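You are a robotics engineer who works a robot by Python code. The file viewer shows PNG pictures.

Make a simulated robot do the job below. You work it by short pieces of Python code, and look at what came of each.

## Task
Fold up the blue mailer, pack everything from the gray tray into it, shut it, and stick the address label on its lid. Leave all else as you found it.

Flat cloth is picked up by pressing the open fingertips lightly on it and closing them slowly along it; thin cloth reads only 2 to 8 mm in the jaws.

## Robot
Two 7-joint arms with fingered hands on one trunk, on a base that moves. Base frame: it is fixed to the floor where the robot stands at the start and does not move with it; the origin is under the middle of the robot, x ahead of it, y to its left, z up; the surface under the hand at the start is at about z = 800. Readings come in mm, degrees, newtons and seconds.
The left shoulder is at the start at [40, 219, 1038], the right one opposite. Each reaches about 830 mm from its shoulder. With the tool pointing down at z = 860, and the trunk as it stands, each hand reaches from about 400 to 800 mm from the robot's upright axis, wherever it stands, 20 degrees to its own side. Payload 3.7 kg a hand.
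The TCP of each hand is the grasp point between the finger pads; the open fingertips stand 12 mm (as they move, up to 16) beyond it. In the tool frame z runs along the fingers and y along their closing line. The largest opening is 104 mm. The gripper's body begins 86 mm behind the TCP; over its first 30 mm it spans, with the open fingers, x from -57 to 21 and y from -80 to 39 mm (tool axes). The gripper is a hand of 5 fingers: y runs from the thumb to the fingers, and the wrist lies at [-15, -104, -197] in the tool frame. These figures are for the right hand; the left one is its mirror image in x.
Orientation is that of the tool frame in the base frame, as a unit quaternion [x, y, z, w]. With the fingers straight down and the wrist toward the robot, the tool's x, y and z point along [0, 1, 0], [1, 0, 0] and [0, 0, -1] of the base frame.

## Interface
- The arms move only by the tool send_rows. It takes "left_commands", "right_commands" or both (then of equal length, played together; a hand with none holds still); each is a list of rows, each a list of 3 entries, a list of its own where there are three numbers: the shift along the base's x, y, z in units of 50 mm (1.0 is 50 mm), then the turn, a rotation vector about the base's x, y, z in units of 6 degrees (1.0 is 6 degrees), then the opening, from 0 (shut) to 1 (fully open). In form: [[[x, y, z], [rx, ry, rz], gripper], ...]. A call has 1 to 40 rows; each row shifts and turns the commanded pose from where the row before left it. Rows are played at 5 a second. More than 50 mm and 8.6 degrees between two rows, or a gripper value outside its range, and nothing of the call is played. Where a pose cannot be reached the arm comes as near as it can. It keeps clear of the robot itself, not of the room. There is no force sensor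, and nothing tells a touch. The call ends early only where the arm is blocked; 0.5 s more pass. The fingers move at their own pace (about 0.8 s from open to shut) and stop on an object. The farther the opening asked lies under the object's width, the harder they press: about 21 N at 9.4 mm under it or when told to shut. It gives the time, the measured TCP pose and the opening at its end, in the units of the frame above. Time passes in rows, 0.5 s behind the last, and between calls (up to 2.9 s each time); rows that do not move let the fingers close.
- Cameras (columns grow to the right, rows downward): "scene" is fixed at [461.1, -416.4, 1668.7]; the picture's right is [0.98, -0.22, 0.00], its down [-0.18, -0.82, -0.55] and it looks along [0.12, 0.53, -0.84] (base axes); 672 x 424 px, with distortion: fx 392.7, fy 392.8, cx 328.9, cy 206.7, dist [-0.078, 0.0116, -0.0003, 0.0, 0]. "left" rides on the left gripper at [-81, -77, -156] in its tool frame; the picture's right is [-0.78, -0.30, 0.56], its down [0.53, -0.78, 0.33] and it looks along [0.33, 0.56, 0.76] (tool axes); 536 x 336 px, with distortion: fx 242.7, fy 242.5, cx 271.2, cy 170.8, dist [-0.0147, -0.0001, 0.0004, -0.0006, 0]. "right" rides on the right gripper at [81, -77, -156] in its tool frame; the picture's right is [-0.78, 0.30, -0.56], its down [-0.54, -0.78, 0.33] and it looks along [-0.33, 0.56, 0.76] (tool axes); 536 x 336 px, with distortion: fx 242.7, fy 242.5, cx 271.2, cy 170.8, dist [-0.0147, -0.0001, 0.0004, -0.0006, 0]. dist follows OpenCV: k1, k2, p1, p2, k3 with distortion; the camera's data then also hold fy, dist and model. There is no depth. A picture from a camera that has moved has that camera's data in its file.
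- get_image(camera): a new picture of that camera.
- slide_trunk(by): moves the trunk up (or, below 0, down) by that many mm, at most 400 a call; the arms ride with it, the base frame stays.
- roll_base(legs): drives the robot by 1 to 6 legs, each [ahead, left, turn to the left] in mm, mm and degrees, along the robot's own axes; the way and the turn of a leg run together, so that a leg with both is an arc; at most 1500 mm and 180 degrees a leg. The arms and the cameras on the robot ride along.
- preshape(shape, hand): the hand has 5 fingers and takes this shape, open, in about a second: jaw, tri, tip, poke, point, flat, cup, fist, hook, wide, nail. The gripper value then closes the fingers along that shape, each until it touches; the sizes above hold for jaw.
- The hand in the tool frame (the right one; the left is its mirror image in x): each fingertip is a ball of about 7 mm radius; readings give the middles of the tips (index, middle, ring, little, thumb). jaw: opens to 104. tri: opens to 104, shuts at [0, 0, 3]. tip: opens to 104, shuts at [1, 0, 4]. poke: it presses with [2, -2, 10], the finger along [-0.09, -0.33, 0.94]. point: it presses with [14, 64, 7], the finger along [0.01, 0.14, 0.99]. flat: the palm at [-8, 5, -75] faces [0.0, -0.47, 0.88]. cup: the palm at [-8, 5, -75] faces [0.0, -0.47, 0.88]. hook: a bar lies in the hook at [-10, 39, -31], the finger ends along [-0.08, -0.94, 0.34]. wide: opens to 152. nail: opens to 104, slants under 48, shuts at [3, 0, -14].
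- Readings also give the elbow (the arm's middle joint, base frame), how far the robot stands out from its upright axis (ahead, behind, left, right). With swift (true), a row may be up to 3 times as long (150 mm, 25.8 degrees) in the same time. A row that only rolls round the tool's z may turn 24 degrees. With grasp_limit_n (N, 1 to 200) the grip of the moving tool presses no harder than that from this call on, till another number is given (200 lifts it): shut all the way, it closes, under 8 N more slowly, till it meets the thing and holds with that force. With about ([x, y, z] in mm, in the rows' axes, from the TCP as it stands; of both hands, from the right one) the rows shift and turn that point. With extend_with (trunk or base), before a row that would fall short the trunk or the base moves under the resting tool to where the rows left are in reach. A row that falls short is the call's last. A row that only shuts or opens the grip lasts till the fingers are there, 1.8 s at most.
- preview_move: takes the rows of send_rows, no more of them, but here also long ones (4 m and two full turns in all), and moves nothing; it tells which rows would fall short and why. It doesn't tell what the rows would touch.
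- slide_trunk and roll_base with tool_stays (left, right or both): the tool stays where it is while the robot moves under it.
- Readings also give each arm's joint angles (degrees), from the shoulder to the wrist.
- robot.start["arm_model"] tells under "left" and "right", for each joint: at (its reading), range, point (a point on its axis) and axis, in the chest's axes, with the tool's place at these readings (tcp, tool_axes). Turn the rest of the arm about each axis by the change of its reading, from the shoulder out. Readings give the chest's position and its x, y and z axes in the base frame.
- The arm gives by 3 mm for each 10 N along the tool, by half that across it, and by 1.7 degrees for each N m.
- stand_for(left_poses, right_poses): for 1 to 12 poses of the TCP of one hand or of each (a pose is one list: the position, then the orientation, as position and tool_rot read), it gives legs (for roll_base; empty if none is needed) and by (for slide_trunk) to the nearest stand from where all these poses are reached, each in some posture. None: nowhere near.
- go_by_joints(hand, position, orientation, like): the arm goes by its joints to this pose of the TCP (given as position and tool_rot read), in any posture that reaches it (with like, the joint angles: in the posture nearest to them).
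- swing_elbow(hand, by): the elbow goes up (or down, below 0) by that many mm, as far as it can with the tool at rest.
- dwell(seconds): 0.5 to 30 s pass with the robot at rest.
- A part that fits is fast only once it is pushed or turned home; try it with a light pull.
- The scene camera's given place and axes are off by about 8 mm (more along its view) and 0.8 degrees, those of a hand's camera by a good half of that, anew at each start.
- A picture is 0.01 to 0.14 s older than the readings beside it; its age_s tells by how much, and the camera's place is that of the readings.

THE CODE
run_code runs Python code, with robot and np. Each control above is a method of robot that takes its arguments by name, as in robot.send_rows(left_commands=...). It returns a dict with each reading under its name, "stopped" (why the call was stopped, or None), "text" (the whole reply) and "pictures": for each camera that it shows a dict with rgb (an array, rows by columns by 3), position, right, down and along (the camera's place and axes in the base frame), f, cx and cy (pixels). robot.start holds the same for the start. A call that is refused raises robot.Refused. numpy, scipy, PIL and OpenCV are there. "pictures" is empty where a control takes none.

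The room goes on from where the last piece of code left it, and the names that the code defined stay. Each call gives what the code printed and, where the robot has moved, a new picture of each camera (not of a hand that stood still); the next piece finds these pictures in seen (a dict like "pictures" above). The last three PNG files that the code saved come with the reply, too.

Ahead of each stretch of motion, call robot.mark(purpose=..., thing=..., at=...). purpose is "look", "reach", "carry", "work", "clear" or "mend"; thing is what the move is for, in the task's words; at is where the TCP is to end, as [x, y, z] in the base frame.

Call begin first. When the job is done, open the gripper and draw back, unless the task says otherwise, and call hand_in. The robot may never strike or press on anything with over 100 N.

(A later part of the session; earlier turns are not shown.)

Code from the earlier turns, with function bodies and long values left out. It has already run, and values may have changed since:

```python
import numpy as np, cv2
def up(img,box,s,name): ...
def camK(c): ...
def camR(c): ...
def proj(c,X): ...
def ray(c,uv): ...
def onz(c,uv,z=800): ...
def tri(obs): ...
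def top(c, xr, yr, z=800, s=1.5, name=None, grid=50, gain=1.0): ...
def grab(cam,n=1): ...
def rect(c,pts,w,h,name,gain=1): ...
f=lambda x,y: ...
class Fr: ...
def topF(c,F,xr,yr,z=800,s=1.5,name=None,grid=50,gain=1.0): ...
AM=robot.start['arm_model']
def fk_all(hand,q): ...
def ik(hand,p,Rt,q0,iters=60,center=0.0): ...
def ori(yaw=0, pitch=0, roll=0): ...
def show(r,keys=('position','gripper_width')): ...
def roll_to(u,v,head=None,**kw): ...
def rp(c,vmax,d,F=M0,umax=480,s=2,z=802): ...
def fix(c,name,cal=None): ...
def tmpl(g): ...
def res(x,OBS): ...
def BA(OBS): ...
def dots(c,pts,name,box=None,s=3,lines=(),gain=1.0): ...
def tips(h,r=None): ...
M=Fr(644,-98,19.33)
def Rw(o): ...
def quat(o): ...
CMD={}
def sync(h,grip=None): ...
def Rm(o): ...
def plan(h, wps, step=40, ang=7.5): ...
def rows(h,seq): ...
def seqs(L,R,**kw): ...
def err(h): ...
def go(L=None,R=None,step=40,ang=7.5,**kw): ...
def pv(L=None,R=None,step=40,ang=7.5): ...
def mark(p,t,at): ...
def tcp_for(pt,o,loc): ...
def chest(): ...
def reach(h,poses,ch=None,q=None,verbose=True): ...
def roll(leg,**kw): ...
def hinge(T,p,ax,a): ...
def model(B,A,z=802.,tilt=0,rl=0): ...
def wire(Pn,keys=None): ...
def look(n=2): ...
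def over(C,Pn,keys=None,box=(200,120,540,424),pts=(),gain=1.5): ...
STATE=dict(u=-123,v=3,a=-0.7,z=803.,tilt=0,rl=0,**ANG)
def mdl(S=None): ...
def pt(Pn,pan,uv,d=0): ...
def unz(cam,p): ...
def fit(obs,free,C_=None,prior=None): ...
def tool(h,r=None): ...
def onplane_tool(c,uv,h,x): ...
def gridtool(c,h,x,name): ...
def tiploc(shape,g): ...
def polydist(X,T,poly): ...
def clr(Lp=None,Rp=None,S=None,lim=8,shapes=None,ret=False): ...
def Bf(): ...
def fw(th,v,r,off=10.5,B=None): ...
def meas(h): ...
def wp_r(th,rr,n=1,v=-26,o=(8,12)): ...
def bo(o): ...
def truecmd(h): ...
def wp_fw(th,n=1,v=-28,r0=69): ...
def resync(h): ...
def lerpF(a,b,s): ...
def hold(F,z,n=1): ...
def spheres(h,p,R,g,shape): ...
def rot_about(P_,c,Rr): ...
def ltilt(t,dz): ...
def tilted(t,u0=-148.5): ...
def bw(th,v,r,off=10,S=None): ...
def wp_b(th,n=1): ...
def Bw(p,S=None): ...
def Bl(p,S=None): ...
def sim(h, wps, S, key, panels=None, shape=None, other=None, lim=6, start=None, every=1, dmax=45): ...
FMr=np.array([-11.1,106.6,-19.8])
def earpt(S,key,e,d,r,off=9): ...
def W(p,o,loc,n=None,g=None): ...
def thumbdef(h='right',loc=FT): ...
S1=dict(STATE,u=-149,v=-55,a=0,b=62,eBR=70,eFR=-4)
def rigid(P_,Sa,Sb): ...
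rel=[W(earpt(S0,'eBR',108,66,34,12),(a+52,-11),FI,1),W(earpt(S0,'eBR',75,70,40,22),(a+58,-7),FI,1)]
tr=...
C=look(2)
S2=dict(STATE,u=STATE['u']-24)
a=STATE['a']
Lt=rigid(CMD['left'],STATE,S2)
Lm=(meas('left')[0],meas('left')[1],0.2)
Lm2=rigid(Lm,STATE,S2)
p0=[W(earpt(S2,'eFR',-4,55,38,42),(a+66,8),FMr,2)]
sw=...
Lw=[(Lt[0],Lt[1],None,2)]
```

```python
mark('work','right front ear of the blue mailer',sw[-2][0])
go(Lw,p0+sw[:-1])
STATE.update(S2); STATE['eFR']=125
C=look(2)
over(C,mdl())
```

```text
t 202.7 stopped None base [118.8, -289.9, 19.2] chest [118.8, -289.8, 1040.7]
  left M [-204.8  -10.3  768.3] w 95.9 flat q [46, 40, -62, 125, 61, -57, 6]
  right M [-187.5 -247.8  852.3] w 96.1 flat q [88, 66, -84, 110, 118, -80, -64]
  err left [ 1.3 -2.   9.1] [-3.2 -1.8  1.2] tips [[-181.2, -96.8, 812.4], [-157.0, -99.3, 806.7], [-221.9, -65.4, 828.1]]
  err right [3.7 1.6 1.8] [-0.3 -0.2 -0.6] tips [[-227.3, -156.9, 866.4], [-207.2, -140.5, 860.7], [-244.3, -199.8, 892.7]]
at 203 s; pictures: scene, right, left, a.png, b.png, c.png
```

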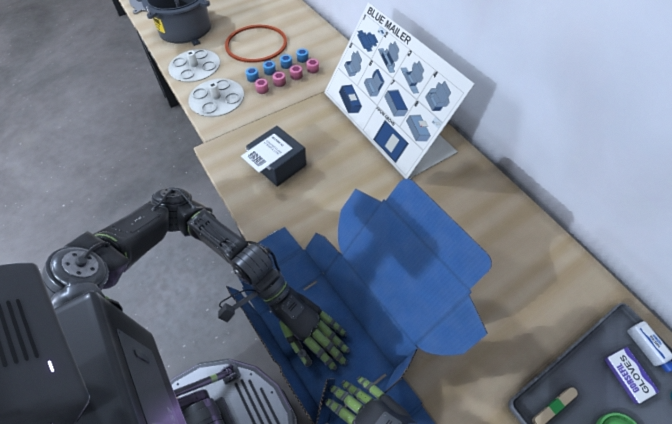

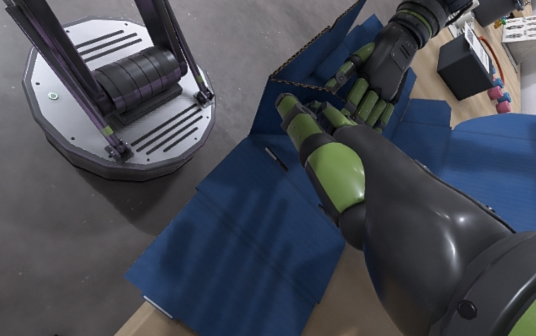

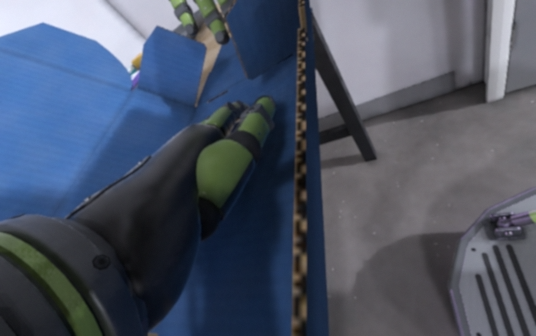

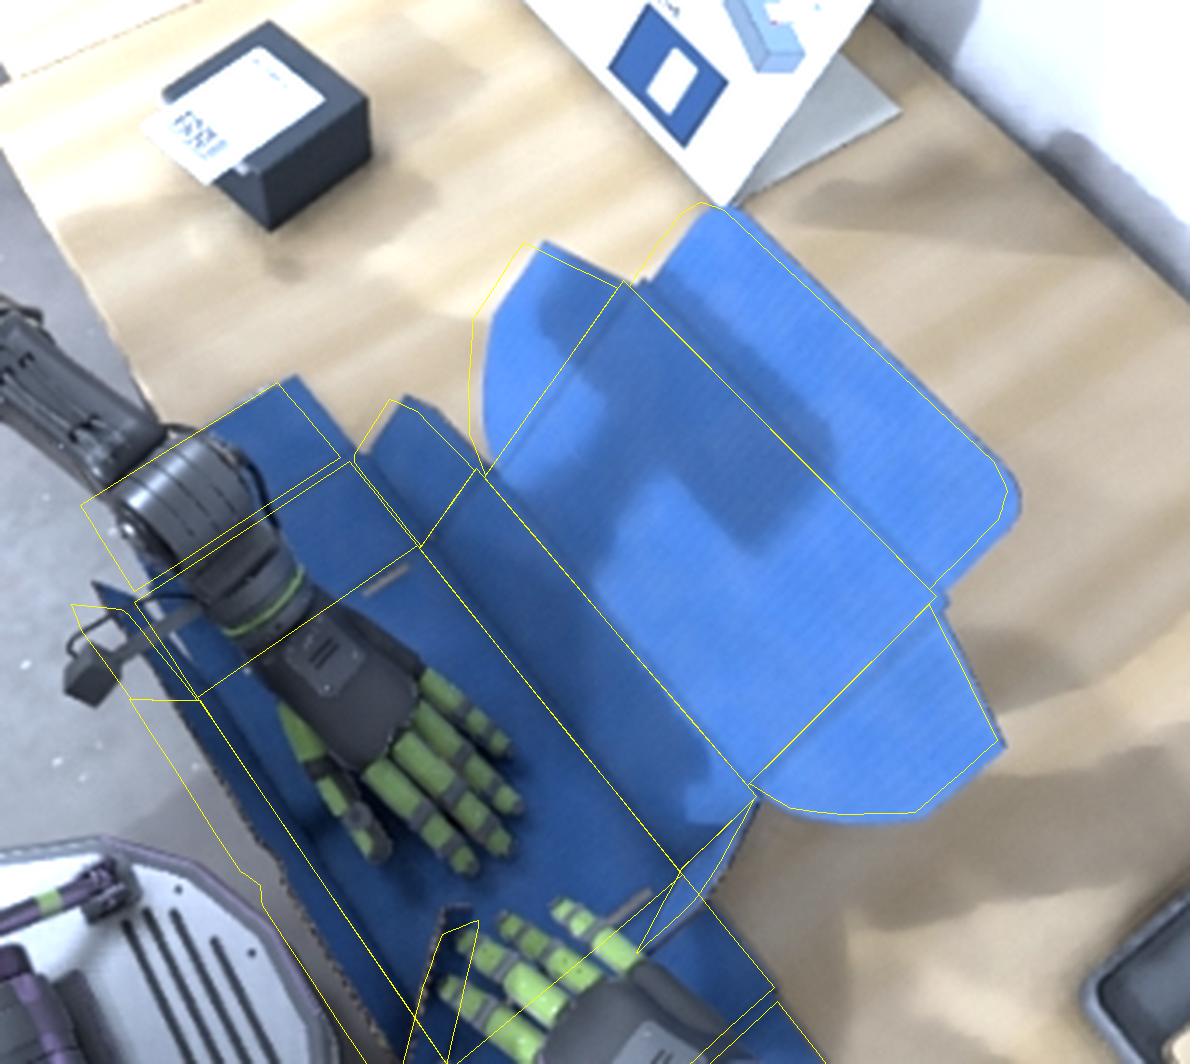

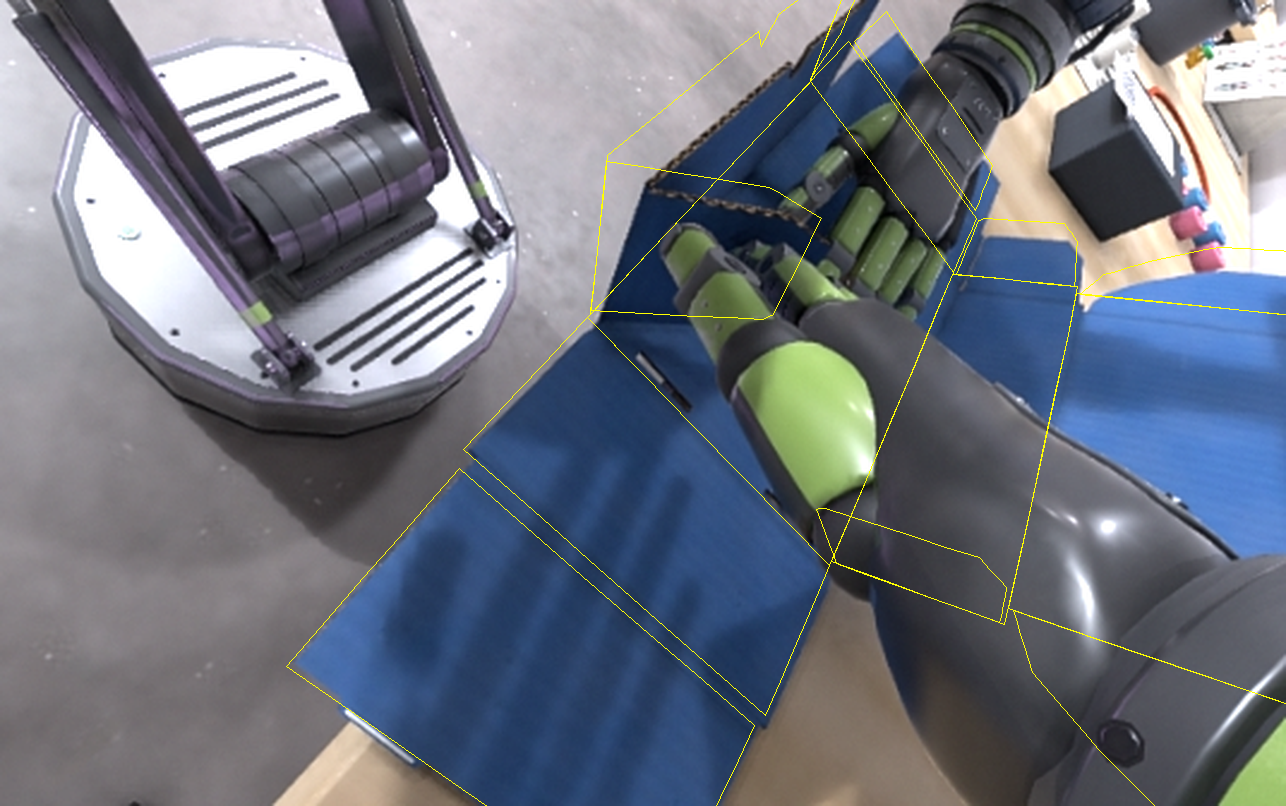

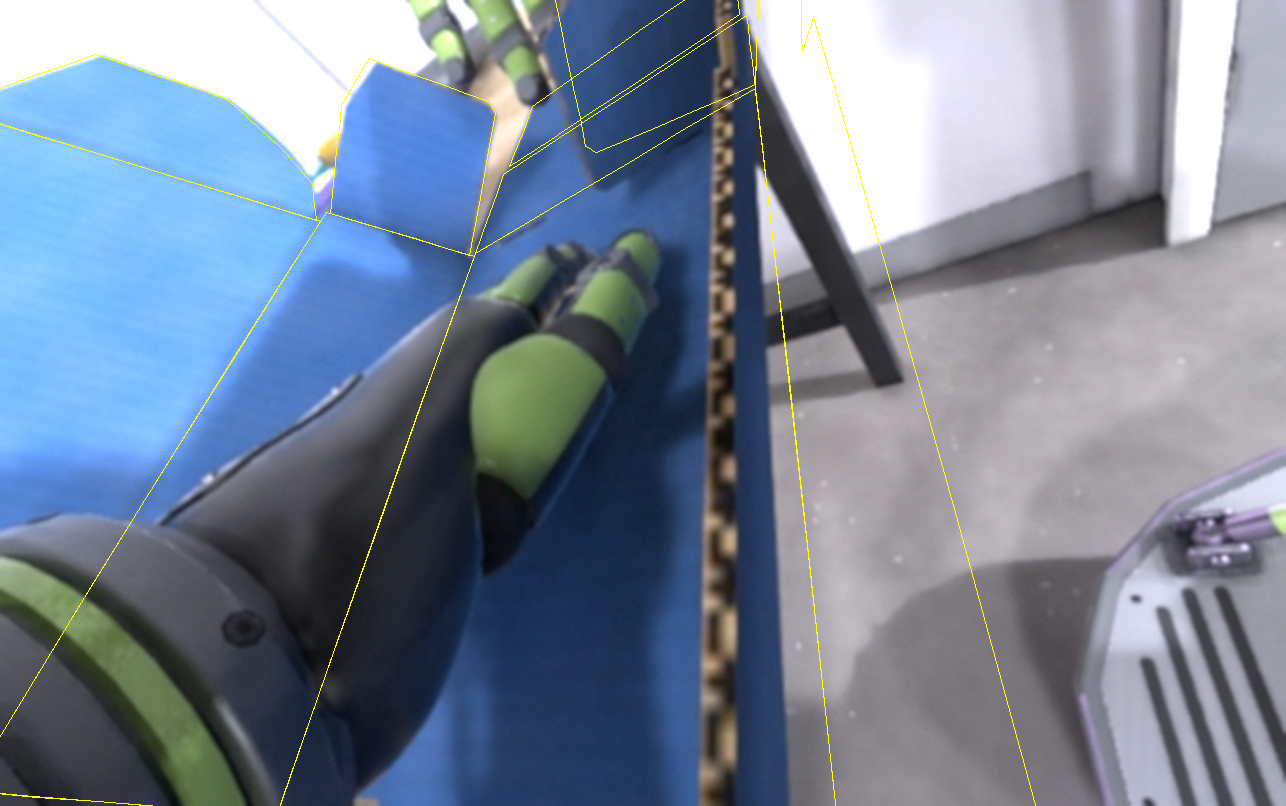

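```python
STATE.update(f=80)
fit([('scene','lid',(330,121),(642,280)),('scene','lid',(330,-121),(950,602)),('scene','dR',(300,-189.6),(1005,745)),('scene','dL',(300,189.6),(543,240)),('scene','base',(45.3,125.6),(386,578)),('scene','sL',(85.5,210),(368,455)),('scene','iL',(80,292.7),(295,376)),('scene','eBL',(146,210),(404,394)),
('right','base',(-45.3,-125.6),(665,381)),('right','iR',(-80,-292.7),(298,665)),('right','sR',(-85.5,-210),(472,450)),('right','sR',(85.5,-210),(768,726)),('right','f',(-163,-129),(645,187)),('left','eFR',(-92,-210),(592,185)),
('left','base',(45.3,-125.6),(525,228)),('left','eBR',(146,-210),(370,60)),('left','b',(163,-129),(329,212)),('scene','f',(-163,-11),(290,893)),('scene','eFL',(-146,210),(93,582))],['u','v','a','b','lid','dR','dL','f','eFL','eFR'])
for v in (-131,-210,-250,-292): print(v,Bw([-81,v,0]).round(1))
# table edge from the right camera
print([M.l(onz(C['right'],unz('right',p),800)).round(1) for p in ((275,803),(347,722))])
```

```text
{'u': -166.8, 'v': -46.7, 'a': 3.9, 'b': 54.2, 'lid': -0.4, 'dR': 5.4, 'dL': -1.4, 'f': 71.3, 'eFL': -5.9, 'eFR': 132.4} res [0.5 0.5 0.6 0.1 0.7 0.7 0.2 0.4 0.2 2.4 1.  0.8 2.4 0.2 2.2 0.4 2.4 3.4
 0.6]
-131 [-238.6 -182.9  802.5]
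-210 [-233.2 -261.7  802.5]
-250 [-230.5 -301.6  802.5]
-292 [-227.6 -343.6  802.5]
[array([-201.9, -370.7,  800. ]), array([-202.7, -345.9,  800. ])]
at 203 s; pictures: none, as the robot has not moved
```

```python
S2=dict(STATE,f=64); a=STATE['a']
def sidept(S,sg,th,r,u,off=9.5):
    t=np.radians(th); return Bw([u,sg*(131.5+r*np.cos(t)+off*np.sin(t)),r*np.sin(t)-off*np.cos(t)-1.5],S)
rel=[W(earpt(S2,'eFR',105,64,34,11),(a+92,-2),FMr,1),W(earpt(S2,'eFR',80,62,36,14),(a+84,1),FMr,1),W(earpt(S2,'eFR',58,66,38,24),(a+76,5),FMr,1)]
dn=[W(Bw([-100,-248,30]),(a+58,14),FMr,3),W(Bw([-102,-250,-18]),(a+44,20),FMr,2),W([-216,Bw([-66,-250,0])[1],783],(a+38,22),FMr,1)]
up_=[W(sidept(STATE,-1,th,r,u),(a+y,p),FMr,1) for th,r,u,y,p in ((3,118,-66,38,22),(13,117,-64,39,22),(26,116,-58,41,21),(40,114,-52,44,19),(55,112,-46,48,17),(70,110,-40,53,14),(84,108,-36,58,11),(97,106,-34,63,8))]
Lm=(meas('left')[0],meas('left')[1],0.2)
S3=dict(S2,eFR=62)
sim('right',dn+up_,S3,'sR',['sR','iR'],other=Lm,start=(rel[-1][0],rel[-1][1],0.2),lim=9)
pv(None,rel+dn+up_)
```

```text
0 sR 0 sR middle d38 [-75, -204, 46] | 
1 sR 0 iR middle d31 [-87, -226, 38] | 
2 sR 0 iR ring d25 [-87, -268, 31] | 
3 sR 0 iR ring d4 [-90, -270, 7] | 
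4 sR 0 iR ring d13 [-95, -273, -18] | 
5 sR 6 iR ring d1 [-85, -290, -12] | r:table 0 ring
6 sR 11 iR ring d1 [-84, -291, -11] | r:table -0 ring
7 sR 19 iR middle d0 [-84, -269, -11] | 
8 sR 31 iR middle d0 [-82, -277, -12] | 
9 sR 44 iR index d1 [-76, -238, -11] | 
10 sR 59 iR index d0 [-70, -239, -11] | 
11 sR 74 iR index d1 [-65, -240, -12] | 
12 sR 87 iR index d1 [-61, -240, -12] | 
13 sR 99 iR index d2 [-59, -239, -12] | 
20 every row is in reach
right fingertips at the last pose, as now bent (base frame): [[498.0, -336.0, 911.0], [522.0, -327.0, 908.0], [542.0, -340.0, 906.0], [563.0, -363.0, 919.0], [466.0, -376.0, 927.0]]
at 203 s; pictures: scene
```

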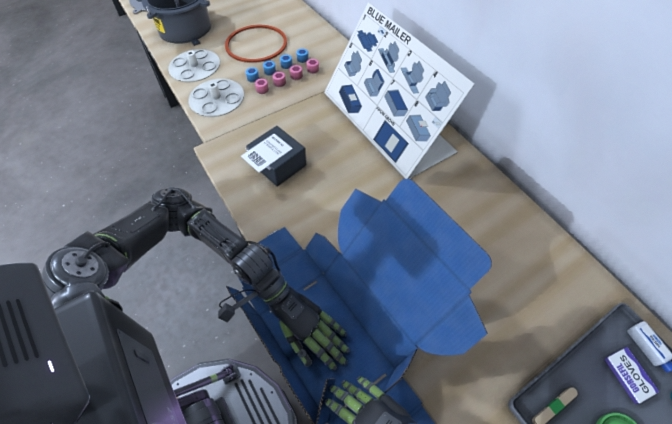

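```python
dn=[W(Bw([-104,-244,30]),(a+58,18),FMr,3),W(Bw([-108,-238,-18]),(a+42,30),FMr,2),W([-221,Bw([-66,-236,0])[1],782],(a+33,37),FMr,1)]
up_=[W(sidept(STATE,-1,th,r,u),(a+y,p),FMr,1) for th,r,u,y,p in ((1,104,-70,33,37),(11,104,-68,33,37),(24,106,-58,35,34),(38,108,-48,40,30),(53,110,-42,46,25),(68,110,-38,52,20),(82,108,-35,58,15),(95,106,-33,63,10))]
sim('right',dn+up_,S3,'sR',['sR','iR'],other=Lm,start=(rel[-1][0],rel[-1][1],0.2),lim=9)
pv(None,rel+dn+up_)
```

```text
0 sR 0 sR middle d38 [-76, -203, 46] | 
1 sR 0 iR middle d31 [-89, -223, 38] | 
2 sR 0 iR ring d25 [-91, -265, 31] | 
3 sR 0 iR ring d12 [-94, -263, 14] | 
4 sR 0 iR ring d9 [-97, -262, -2] | 
5 sR 0 iR ring d19 [-101, -261, -20] | 
6 sR 0 iR ring d9 [-89, -264, -18] | 
7 sR 0 iR ring d3 [-85, -270, -14] | r:table 7 ring
8 sR 4 iR middle d1 [-83, -244, -11] | r:table 6 ring
9 sR 13 iR middle d0 [-81, -244, -11] | r:table 7 ring
10 sR 27 iR index d1 [-80, -224, -12] | 
11 sR 42 iR index d1 [-71, -229, -11] | 
12 sR 57 iR index d0 [-66, -235, -11] | 
13 sR 72 iR index d1 [-63, -239, -12] | 
14 sR 85 iR index d1 [-60, -239, -12] | 
15 sR 97 iR index d2 [-58, -239, -12] | 
22 every row is in reach
right fingertips at the last pose, as now bent (base frame): [[500.0, -340.0, 911.0], [524.0, -331.0, 908.0], [544.0, -343.0, 906.0], [566.0, -367.0, 918.0], [469.0, -380.0, 926.0]]
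at 203 s; pictures: scene
```

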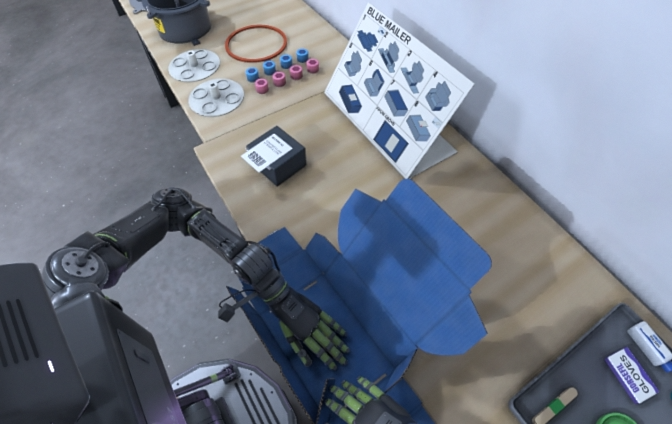

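```python
mark('reach','right side wall of the blue mailer',dn[-1][0])
go(None,rel+dn[:2])
STATE.update(f=64,eFR=62)
C=look(2)
over(C,mdl())
```

```text
t 205.6 stopped None base [118.9, -289.9, 19.2] chest [118.8, -291.7, 1036.4]
  left M [-206.4  -10.5  767.3] w 95.9 flat q [47, 40, -62, 125, 62, -58, 6]
  right M [-322.5 -342.9  713.7] w 96.1 flat q [102, 127, -140, 120, 151, -38, -109]
  err right [ 1.1  0.1 -0.4] [-0.1 -0.2 -0.2] tips [[-282.0, -283.4, 783.5], [-257.5, -291.7, 783.3], [-333.8, -295.6, 783.0]]
at 206 s; pictures: scene, right, a.png, b.png, c.png
```

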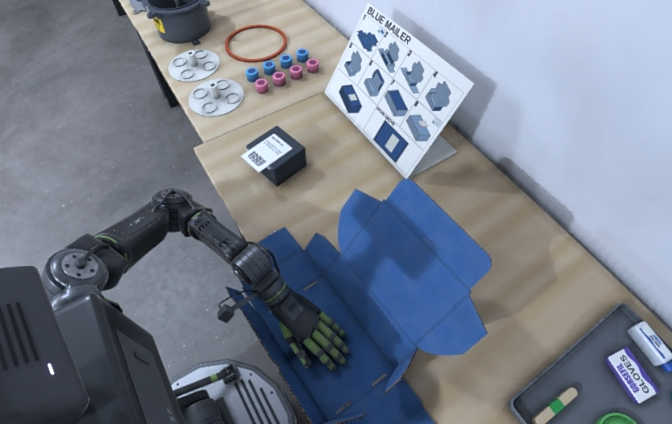

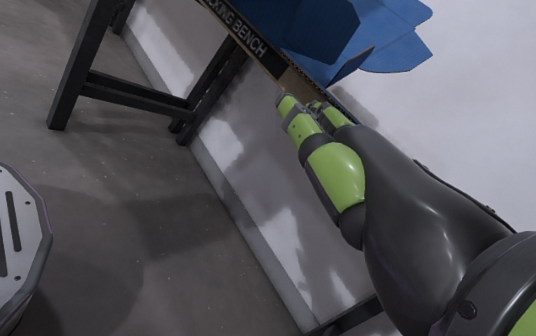

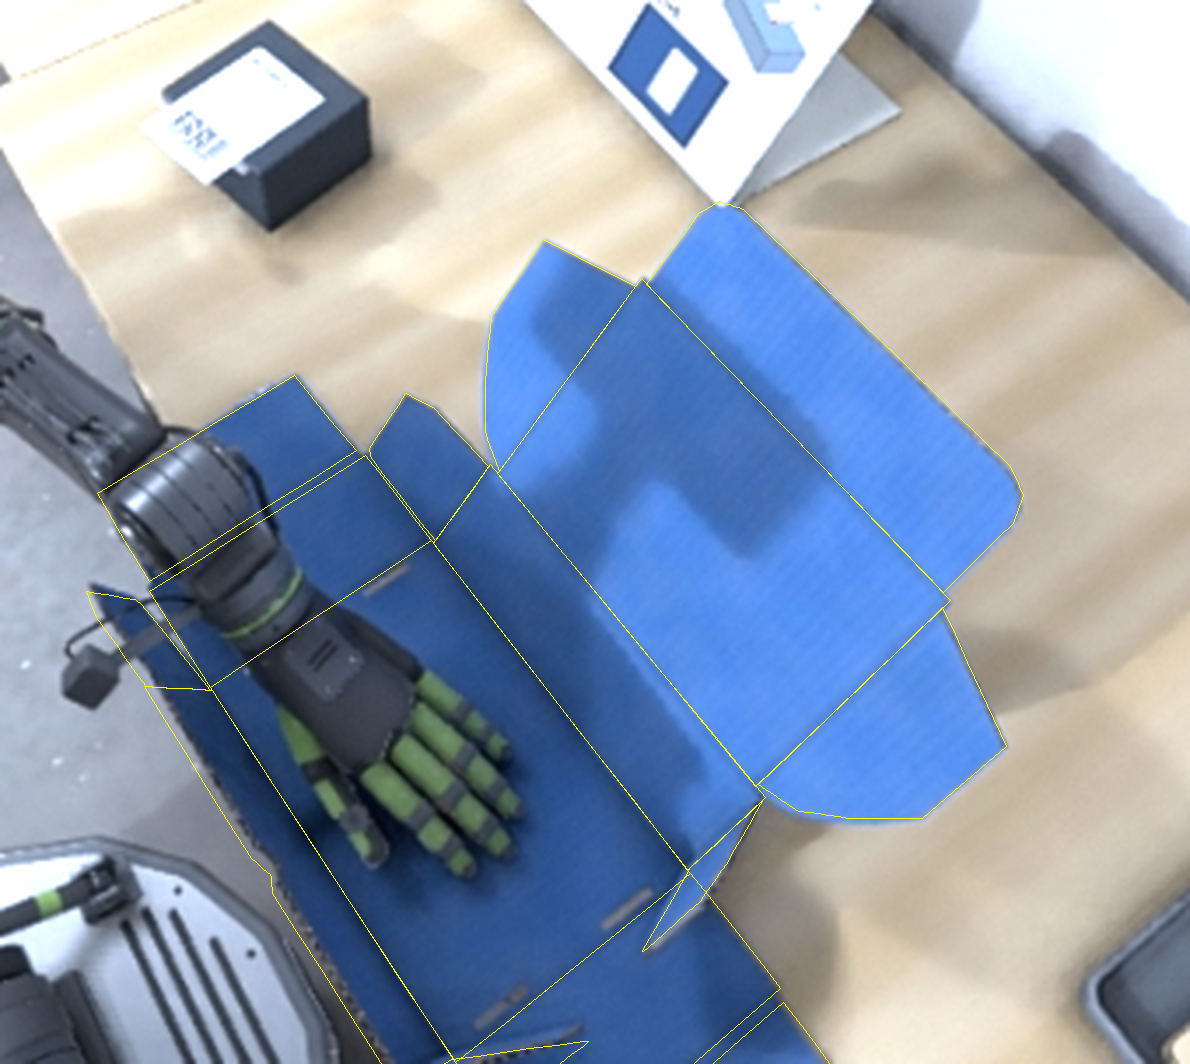

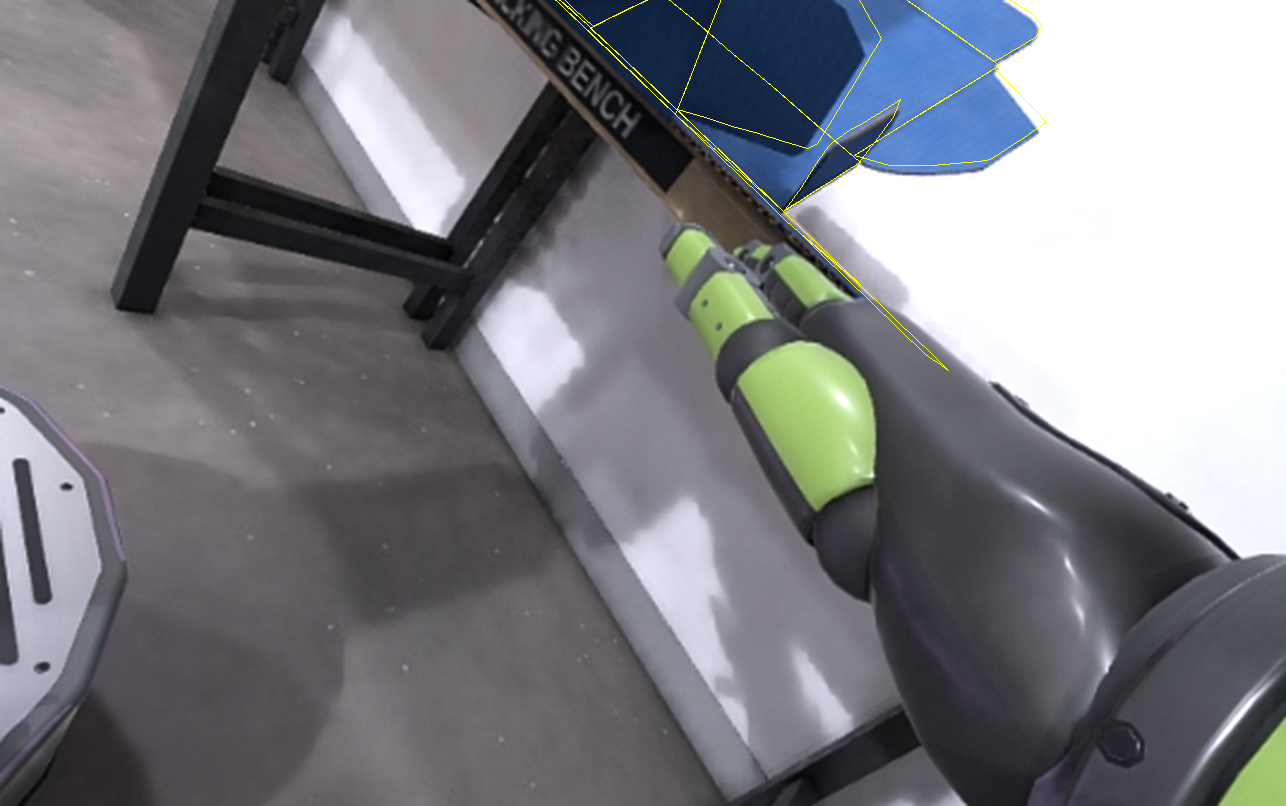

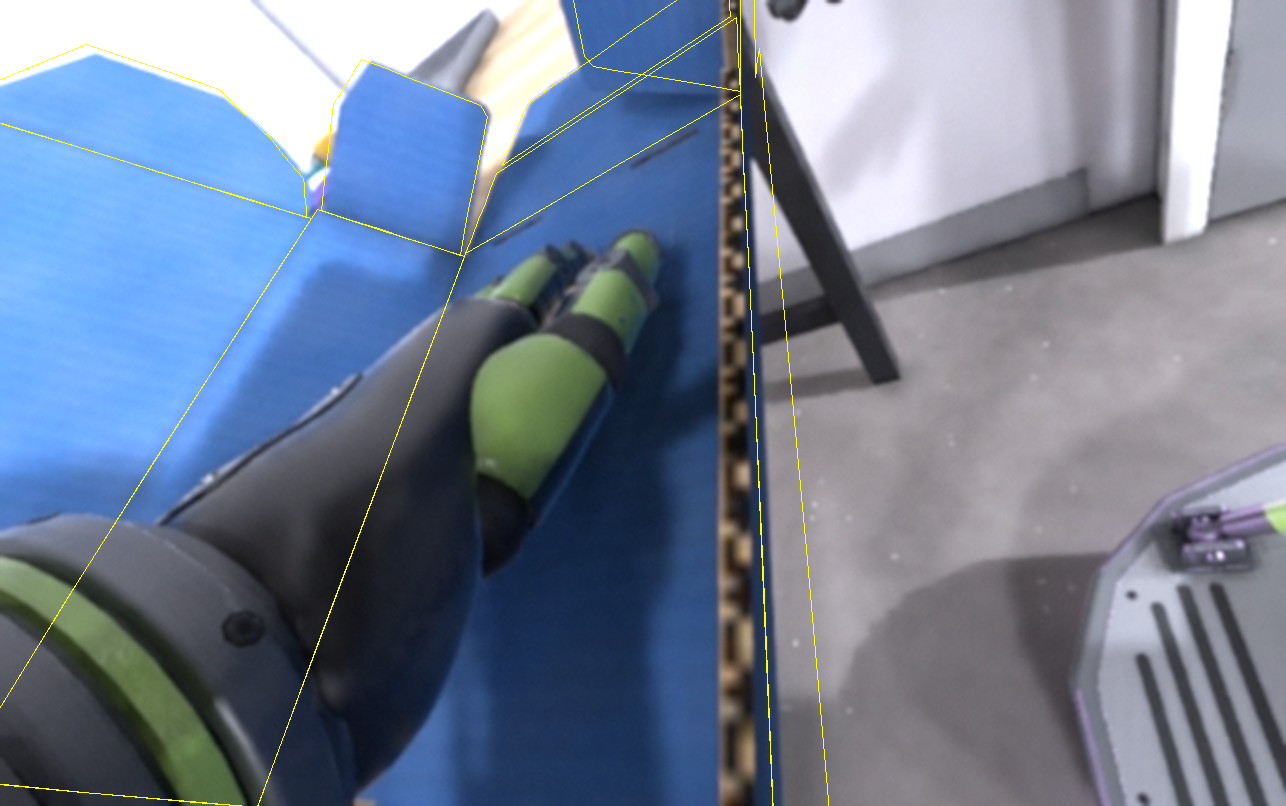

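```python
STATE.update(f=69,eFR=70)
mark('work','right side wall of the blue mailer',up_[5][0])
go(None,dn[2:]+up_[:6])
STATE.update(sR=68,iR=8,eFR=80,eBR=78)
C=look(2)
over(C,mdl())
```

```text
t 206.5 stopped None base [118.9, -289.9, 19.2] chest [118.9, -291.7, 1036.8]
  left M [-205.8  -10.8  767.5] w 95.9 flat q [47, 40, -62, 125, 62, -57, 6]
  right M [-301.7 -332.6  706. ] w 96.1 flat q [104, 124, -146, 120, 163, -30, -121]
  err right [ -47.9  -31.1 -138.4] [ 10.   -9.1 -15. ] tips [[-259.5, -279.6, 779.9], [-235.8, -290.0, 780.3], [-312.0, -287.4, 776.8]]
at 206 s; pictures: scene, right, a.png, b.png, c.png
```

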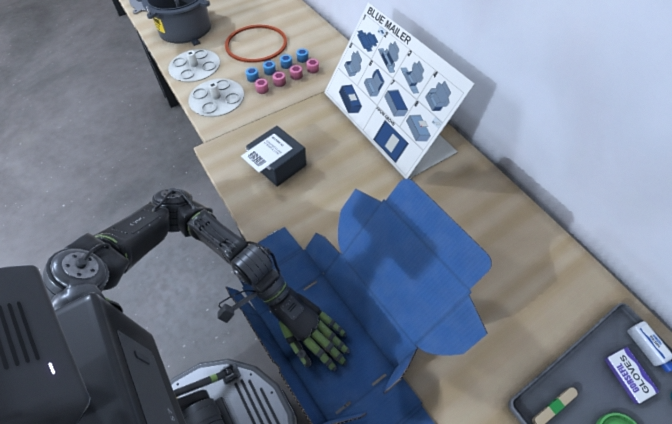

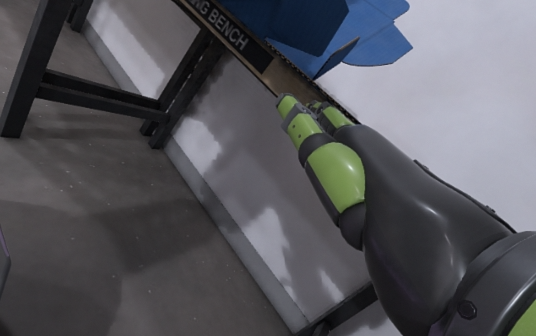

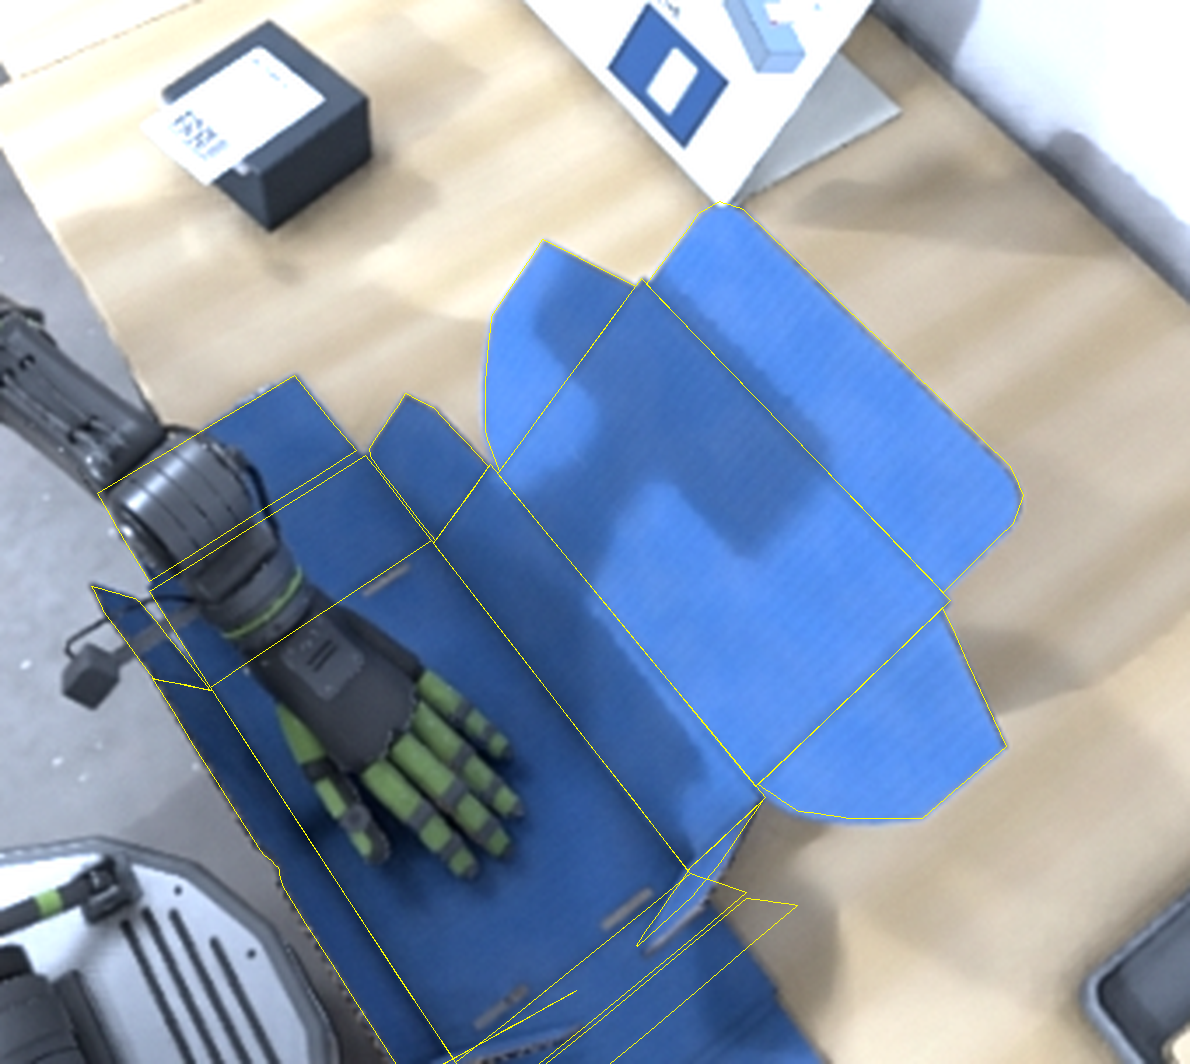

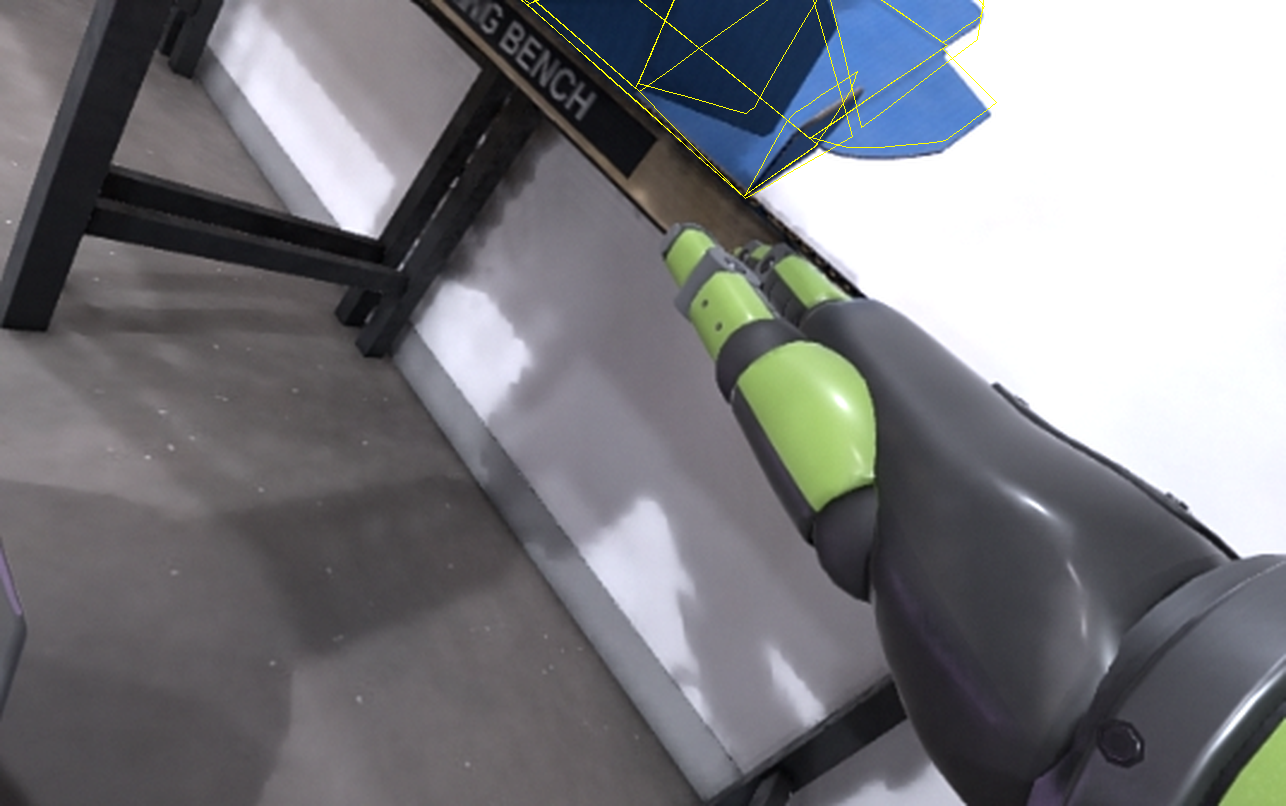

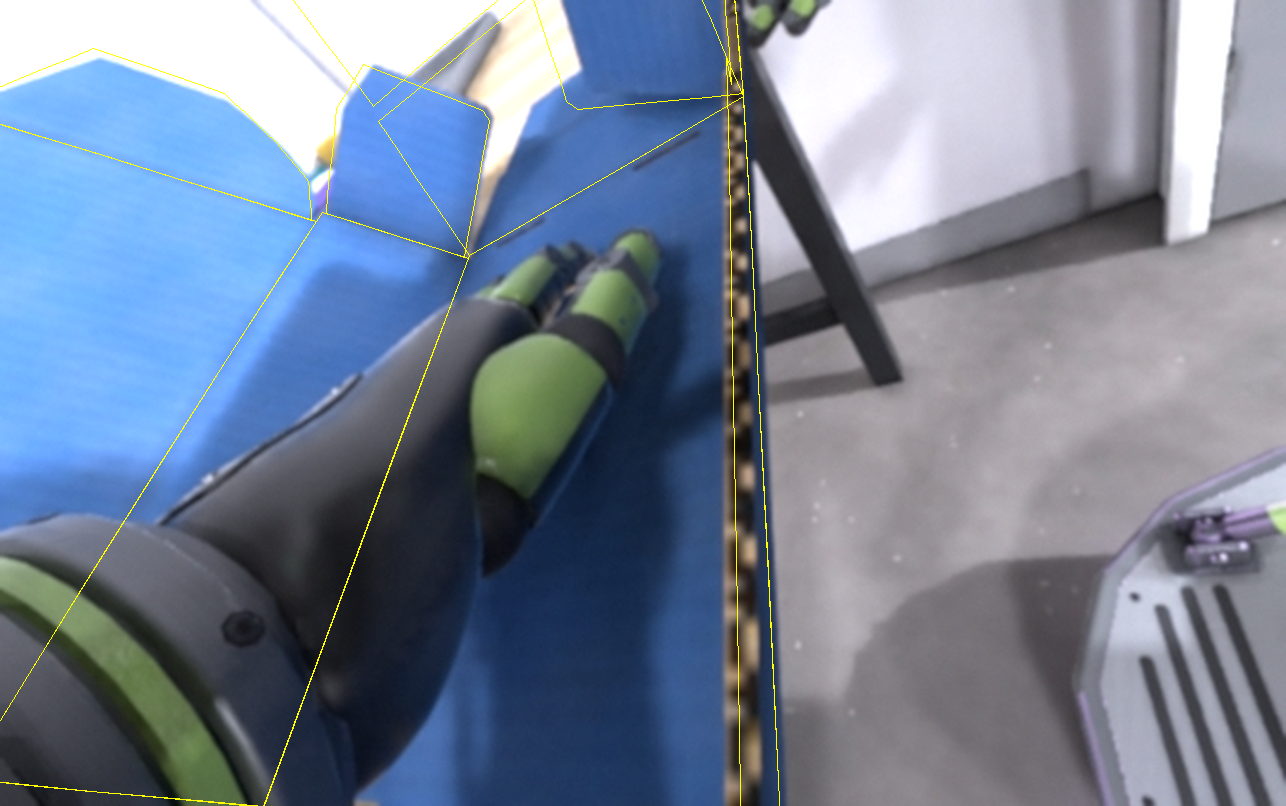

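```python
sync('right'); print(CMD['right'][0],truecmd('right'))
c0,Cc=chest(); print(c0,Cc.round(2))
```

```text
[-301.69563271 -332.58471884  706.        ] [-304.04815232 -331.01924601  706.94675878]
[-559.61528995   -8.96812407 1036.8       ] [[ 1.  0. -0.]
 [-0.  1. -0.]
 [ 0.  0.  1.]]
at 206 s; pictures: scene
```

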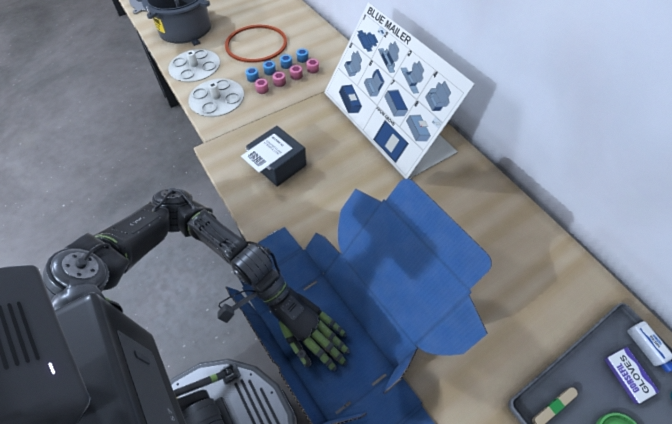

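```python
def sols(h,p,o,ch,n=60,seed=0):
    rng=np.random.default_rng(seed); m=np.array(AM[h]['range']); out=[]
    for i in range(n):
        q0=m[:,0]+(m[:,1]-m[:,0])*rng.random(7)
        q,e,er,pts=ik(h,np.array(p,float)-ch,Rm(o),q0,iters=50)
        if e<1.5 and er<0.7: out.append((q,pts[3]+ch,np.minimum(q-m[:,0],m[:,1]-q).min()))
    out.sort(key=lambda t:(t[0][5]>0,t[1][2])); return out
for du in (0,-140):
    print('du',du)
    for q,el,mg in sols('right',up_[0][0],up_[0][1],c0+[du,0,0])[::2]: print(q.round().astype(int).tolist(),el.round().astype(int).tolist(),round(mg))
```

```text
du 0
[-2, -11, 71, 122, 79, -113, -74] [-527, -189, 722] 2
[-15, -5, 61, 122, 87, -99, -72] [-591, -218, 727] 16
[-26, 3, 51, 122, 94, -83, -72] [-649, -260, 748] 22
[-59, 39, 31, 122, 133, -36, -95] [-717, -439, 900] 7
[85, 109, -142, 122, -144, -31, -169] [-615, -532, 1029] 3
[83, 109, -141, 122, -142, -32, -170] [-612, -534, 1032] 2
[83, 109, -141, 122, -142, -32, -170] [-612, -534, 1032] 2
[-5, 101, -68, 122, -114, -50, 168] [-510, -544, 1079] 4
[-53, 113, -34, 122, -102, -69, 162] [-418, -525, 1093] 10
[-4, -10, 69, 122, -99, 110, 107] [-537, -193, 722] 5
[-2, -11, 71, 122, -101, 113, 106] [-526, -188, 722] 2
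[-43, 20, 39, 122, -72, 58, 103] [-711, -348, 812] 22
[57, 102, -122, 122, 53, 39, -2] [-569, -543, 1056] 22
[-25, 103, -52, 122, 70, 55, -14] [-485, -541, 1085] 22
[130, 68, 145, 122, 77, 66, -18] [-429, -528, 1092] 2
du -140
[8, -3, 52, 108, 67, -97, -71] [-605, -229, 724] 18
[12, -6, 56, 108, 63, -102, -73] [-584, -212, 729] 13
[-17, 29, 24, 108, 95, -54, -64] [-722, -390, 770] 36
[-28, 59, 6, 108, 135, -23, -86] [-718, -502, 885] 29
[59, 86, -105, 108, -125, -27, -169] [-630, -544, 1012] 3
[72, 86, -119, 108, -123, -28, -170] [-626, -544, 1015] 2
[95, 12, 144, 108, -56, -109, -170] [-353, -308, 1047] 2
[15, -8, 60, 108, -120, 105, 105] [-567, -202, 735] 10
[21, -11, 66, 108, -126, 111, 101] [-539, -186, 747] 4
[-25, 50, 11, 108, -63, 31, 107] [-729, -475, 847] 36
[-28, 70, -3, 108, -9, 18, 65] [-695, -527, 931] 36
[48, 86, -94, 108, 54, 27, 12] [-632, -544, 1009] 36
[95, 84, -145, 108, 62, 31, 7] [-615, -543, 1025] 2
[92, 9, 141, 108, 128, 113, 13] [-349, -291, 1034] 2
[95, 13, 145, 108, 123, 108, 10] [-354, -310, 1049] 2
[-64, 107, 5, 108, 76, 43, -1] [-566, -531, 1061] 2
at 206 s; pictures: none, as the robot has not moved
```

```python
resync('right')
STATE.update(sR=0,iR=0,eFR=70,eBR=75,f=68)
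FRr=np.array([-32.7,96.6,-23.7])
vv=Bw([-66,-246,0])[1]
dn=[W([-222,vv,781],(57,29),FRr,1),W([-214,vv,785],(58,29),FRr,1)]
up_=[W(sidept(STATE,-1,th,r,u),(y,p),FRr,1) for th,r,u,y,p in ((2,114,-62,58,29),(12,114,-60,58,28),(25,114,-48,59,26),(39,114,-36,60,24),(54,113,-27,62,21),(69,112,-22,64,18),(83,110,-18,66,14),(96,108,-16,68,10))]
sim('right',dn+up_,STATE,'sR',['sR','iR'],other=Lm,lim=9)
_=reach('right',[(w[0],w[1]) for w in dn+up_[:4]])
pv(None,dn+up_)
```

```text
0 sR 0 iR ring d4 [-91, -266, -10] | 
1 sR 3 iR little d1 [-86, -295, -11] | r:table 7 little
2 sR 7 iR ringP d1 [-87, -276, -10] | r:table -1 little
3 sR 12 iR ringP d2 [-85, -276, -13] | r:table -4 little
4 sR 20 iR ringP d1 [-83, -279, -13] | 
5 sR 33 iR middleP d0 [-83, -268, -12] | 
6 sR 49 iR index d0 [-73, -226, -11] | 
7 sR 66 iR index d1 [-65, -230, -12] | 
8 sR 81 iR index d0 [-61, -235, -11] | r:eFR index9,middle8
9 sR 95 iR index d1 [-58, -239, -11] | 
10 sR 107 iR middle d0 [-31, -238, -11] | 
right [-289, -340, 713] (57, 29) [115, 118, -145, 113, 143, -47, -101] ok 0 0 elb [-643, -513, 962] wr [-378, -505, 835]
right [-280, -341, 717] (58, 29) [115, 116, -145, 112, 146, -47, -102] ok 0 0 elb [-630, -520, 968] wr [-367, -508, 839]
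right [-278, -341, 728] (58, 29) [119, 119, -144, 113, 139, -49, -95] ok 0 0 elb [-639, -512, 953] wr [-365, -507, 850]
right [-277, -341, 749] (58, 28) [116, 119, -138, 116, 138, -50, -90] ok 0 0 elb [-642, -513, 961] wr [-362, -506, 874]
right [-266, -337, 777] (59, 26) [110, 114, -129, 118, 139, -48, -85] ok 0 0 elb [-628, -525, 986] wr [-346, -499, 908]
right [-255, -326, 804] (60, 24) [101, 110, -118, 121, 139, -46, -79] ok 0 0 elb [-611, -533, 1010] wr [-330, -486, 942]
11 every row is in reach
right fingertips at the last pose, as now bent (base frame): [[494.0, -321.0, 911.0], [517.0, -312.0, 907.0], [538.0, -324.0, 906.0], [560.0, -347.0, 918.0], [463.0, -362.0, 926.0]]
at 206 s; pictures: scene
```

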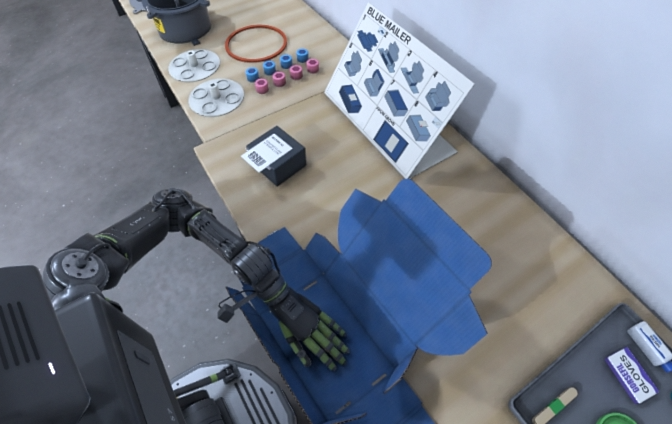

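```python
vv=Bw([-66,-238,0])[1]
dn=[W([-226,vv,778],(55,29),FRr,1),W([-219,vv,783],(56,29),FRr,1)]
up_=[W(sidept(STATE,-1,th,r,u),(y,p),FRr,1) for th,r,u,y,p in ((2,106,-69,56,29),(13,107,-68,56,28),(26,109,-52,58,26),(39,111,-38,60,24),(54,112,-27,62,21),(69,112,-22,64,18),(83,110,-18,66,14),(96,108,-16,68,10))]
sim('right',dn+up_[:6],STATE,'sR',['sR','iR'],other=Lm,lim=9)
mark('work','right side wall of the blue mailer',up_[5][0])
r=go(None,dn+up_[:6]); print([l for l in r['text'].split('\n') if 'reach' in l])
STATE.update(sR=74,iR=8,eFR=82,eBR=80)
C=look(2)
over(C,mdl())
```

```text
0 sR 0 iR ring d6 [-88, -257, -16] | 
1 sR 0 iR little d1 [-87, -283, -10] | 
2 sR 5 iR littleP d1 [-88, -291, -9] | r:table 5 little
3 sR 9 iR ring d0 [-85, -257, -11] | r:table 5 little
4 sR 19 iR middle d1 [-87, -230, -10] | 
5 sR 34 iR middle d0 [-83, -256, -12] | 
6 sR 50 iR index d1 [-75, -222, -12] | 
7 sR 66 iR index d1 [-65, -229, -11] | 
8 sR 81 iR index d0 [-61, -235, -11] | r:eFR index9,middle8
t 208.8 stopped None base [118.8, -289.9, 19.2] chest [119.1, -292.0, 1036.5]
  left M [-205.3  -10.9  768. ] w 95.9 flat q [47, 40, -62, 125, 62, -57, 6]
  right M [-245.2 -290.1  849.3] w 0.0 flat q [90, 103, -96, 128, 131, -48, -60]
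  err right [-2.4 -0.1 -0.5] [-0.4 -0.2  0.6] tips [[-227.6, -208.4, 897.2], [-193.3, -210.5, 897.7], [-265.2, -236.1, 911.4]]
[]
at 209 s; pictures: scene, right, a.png, b.png, c.png
```

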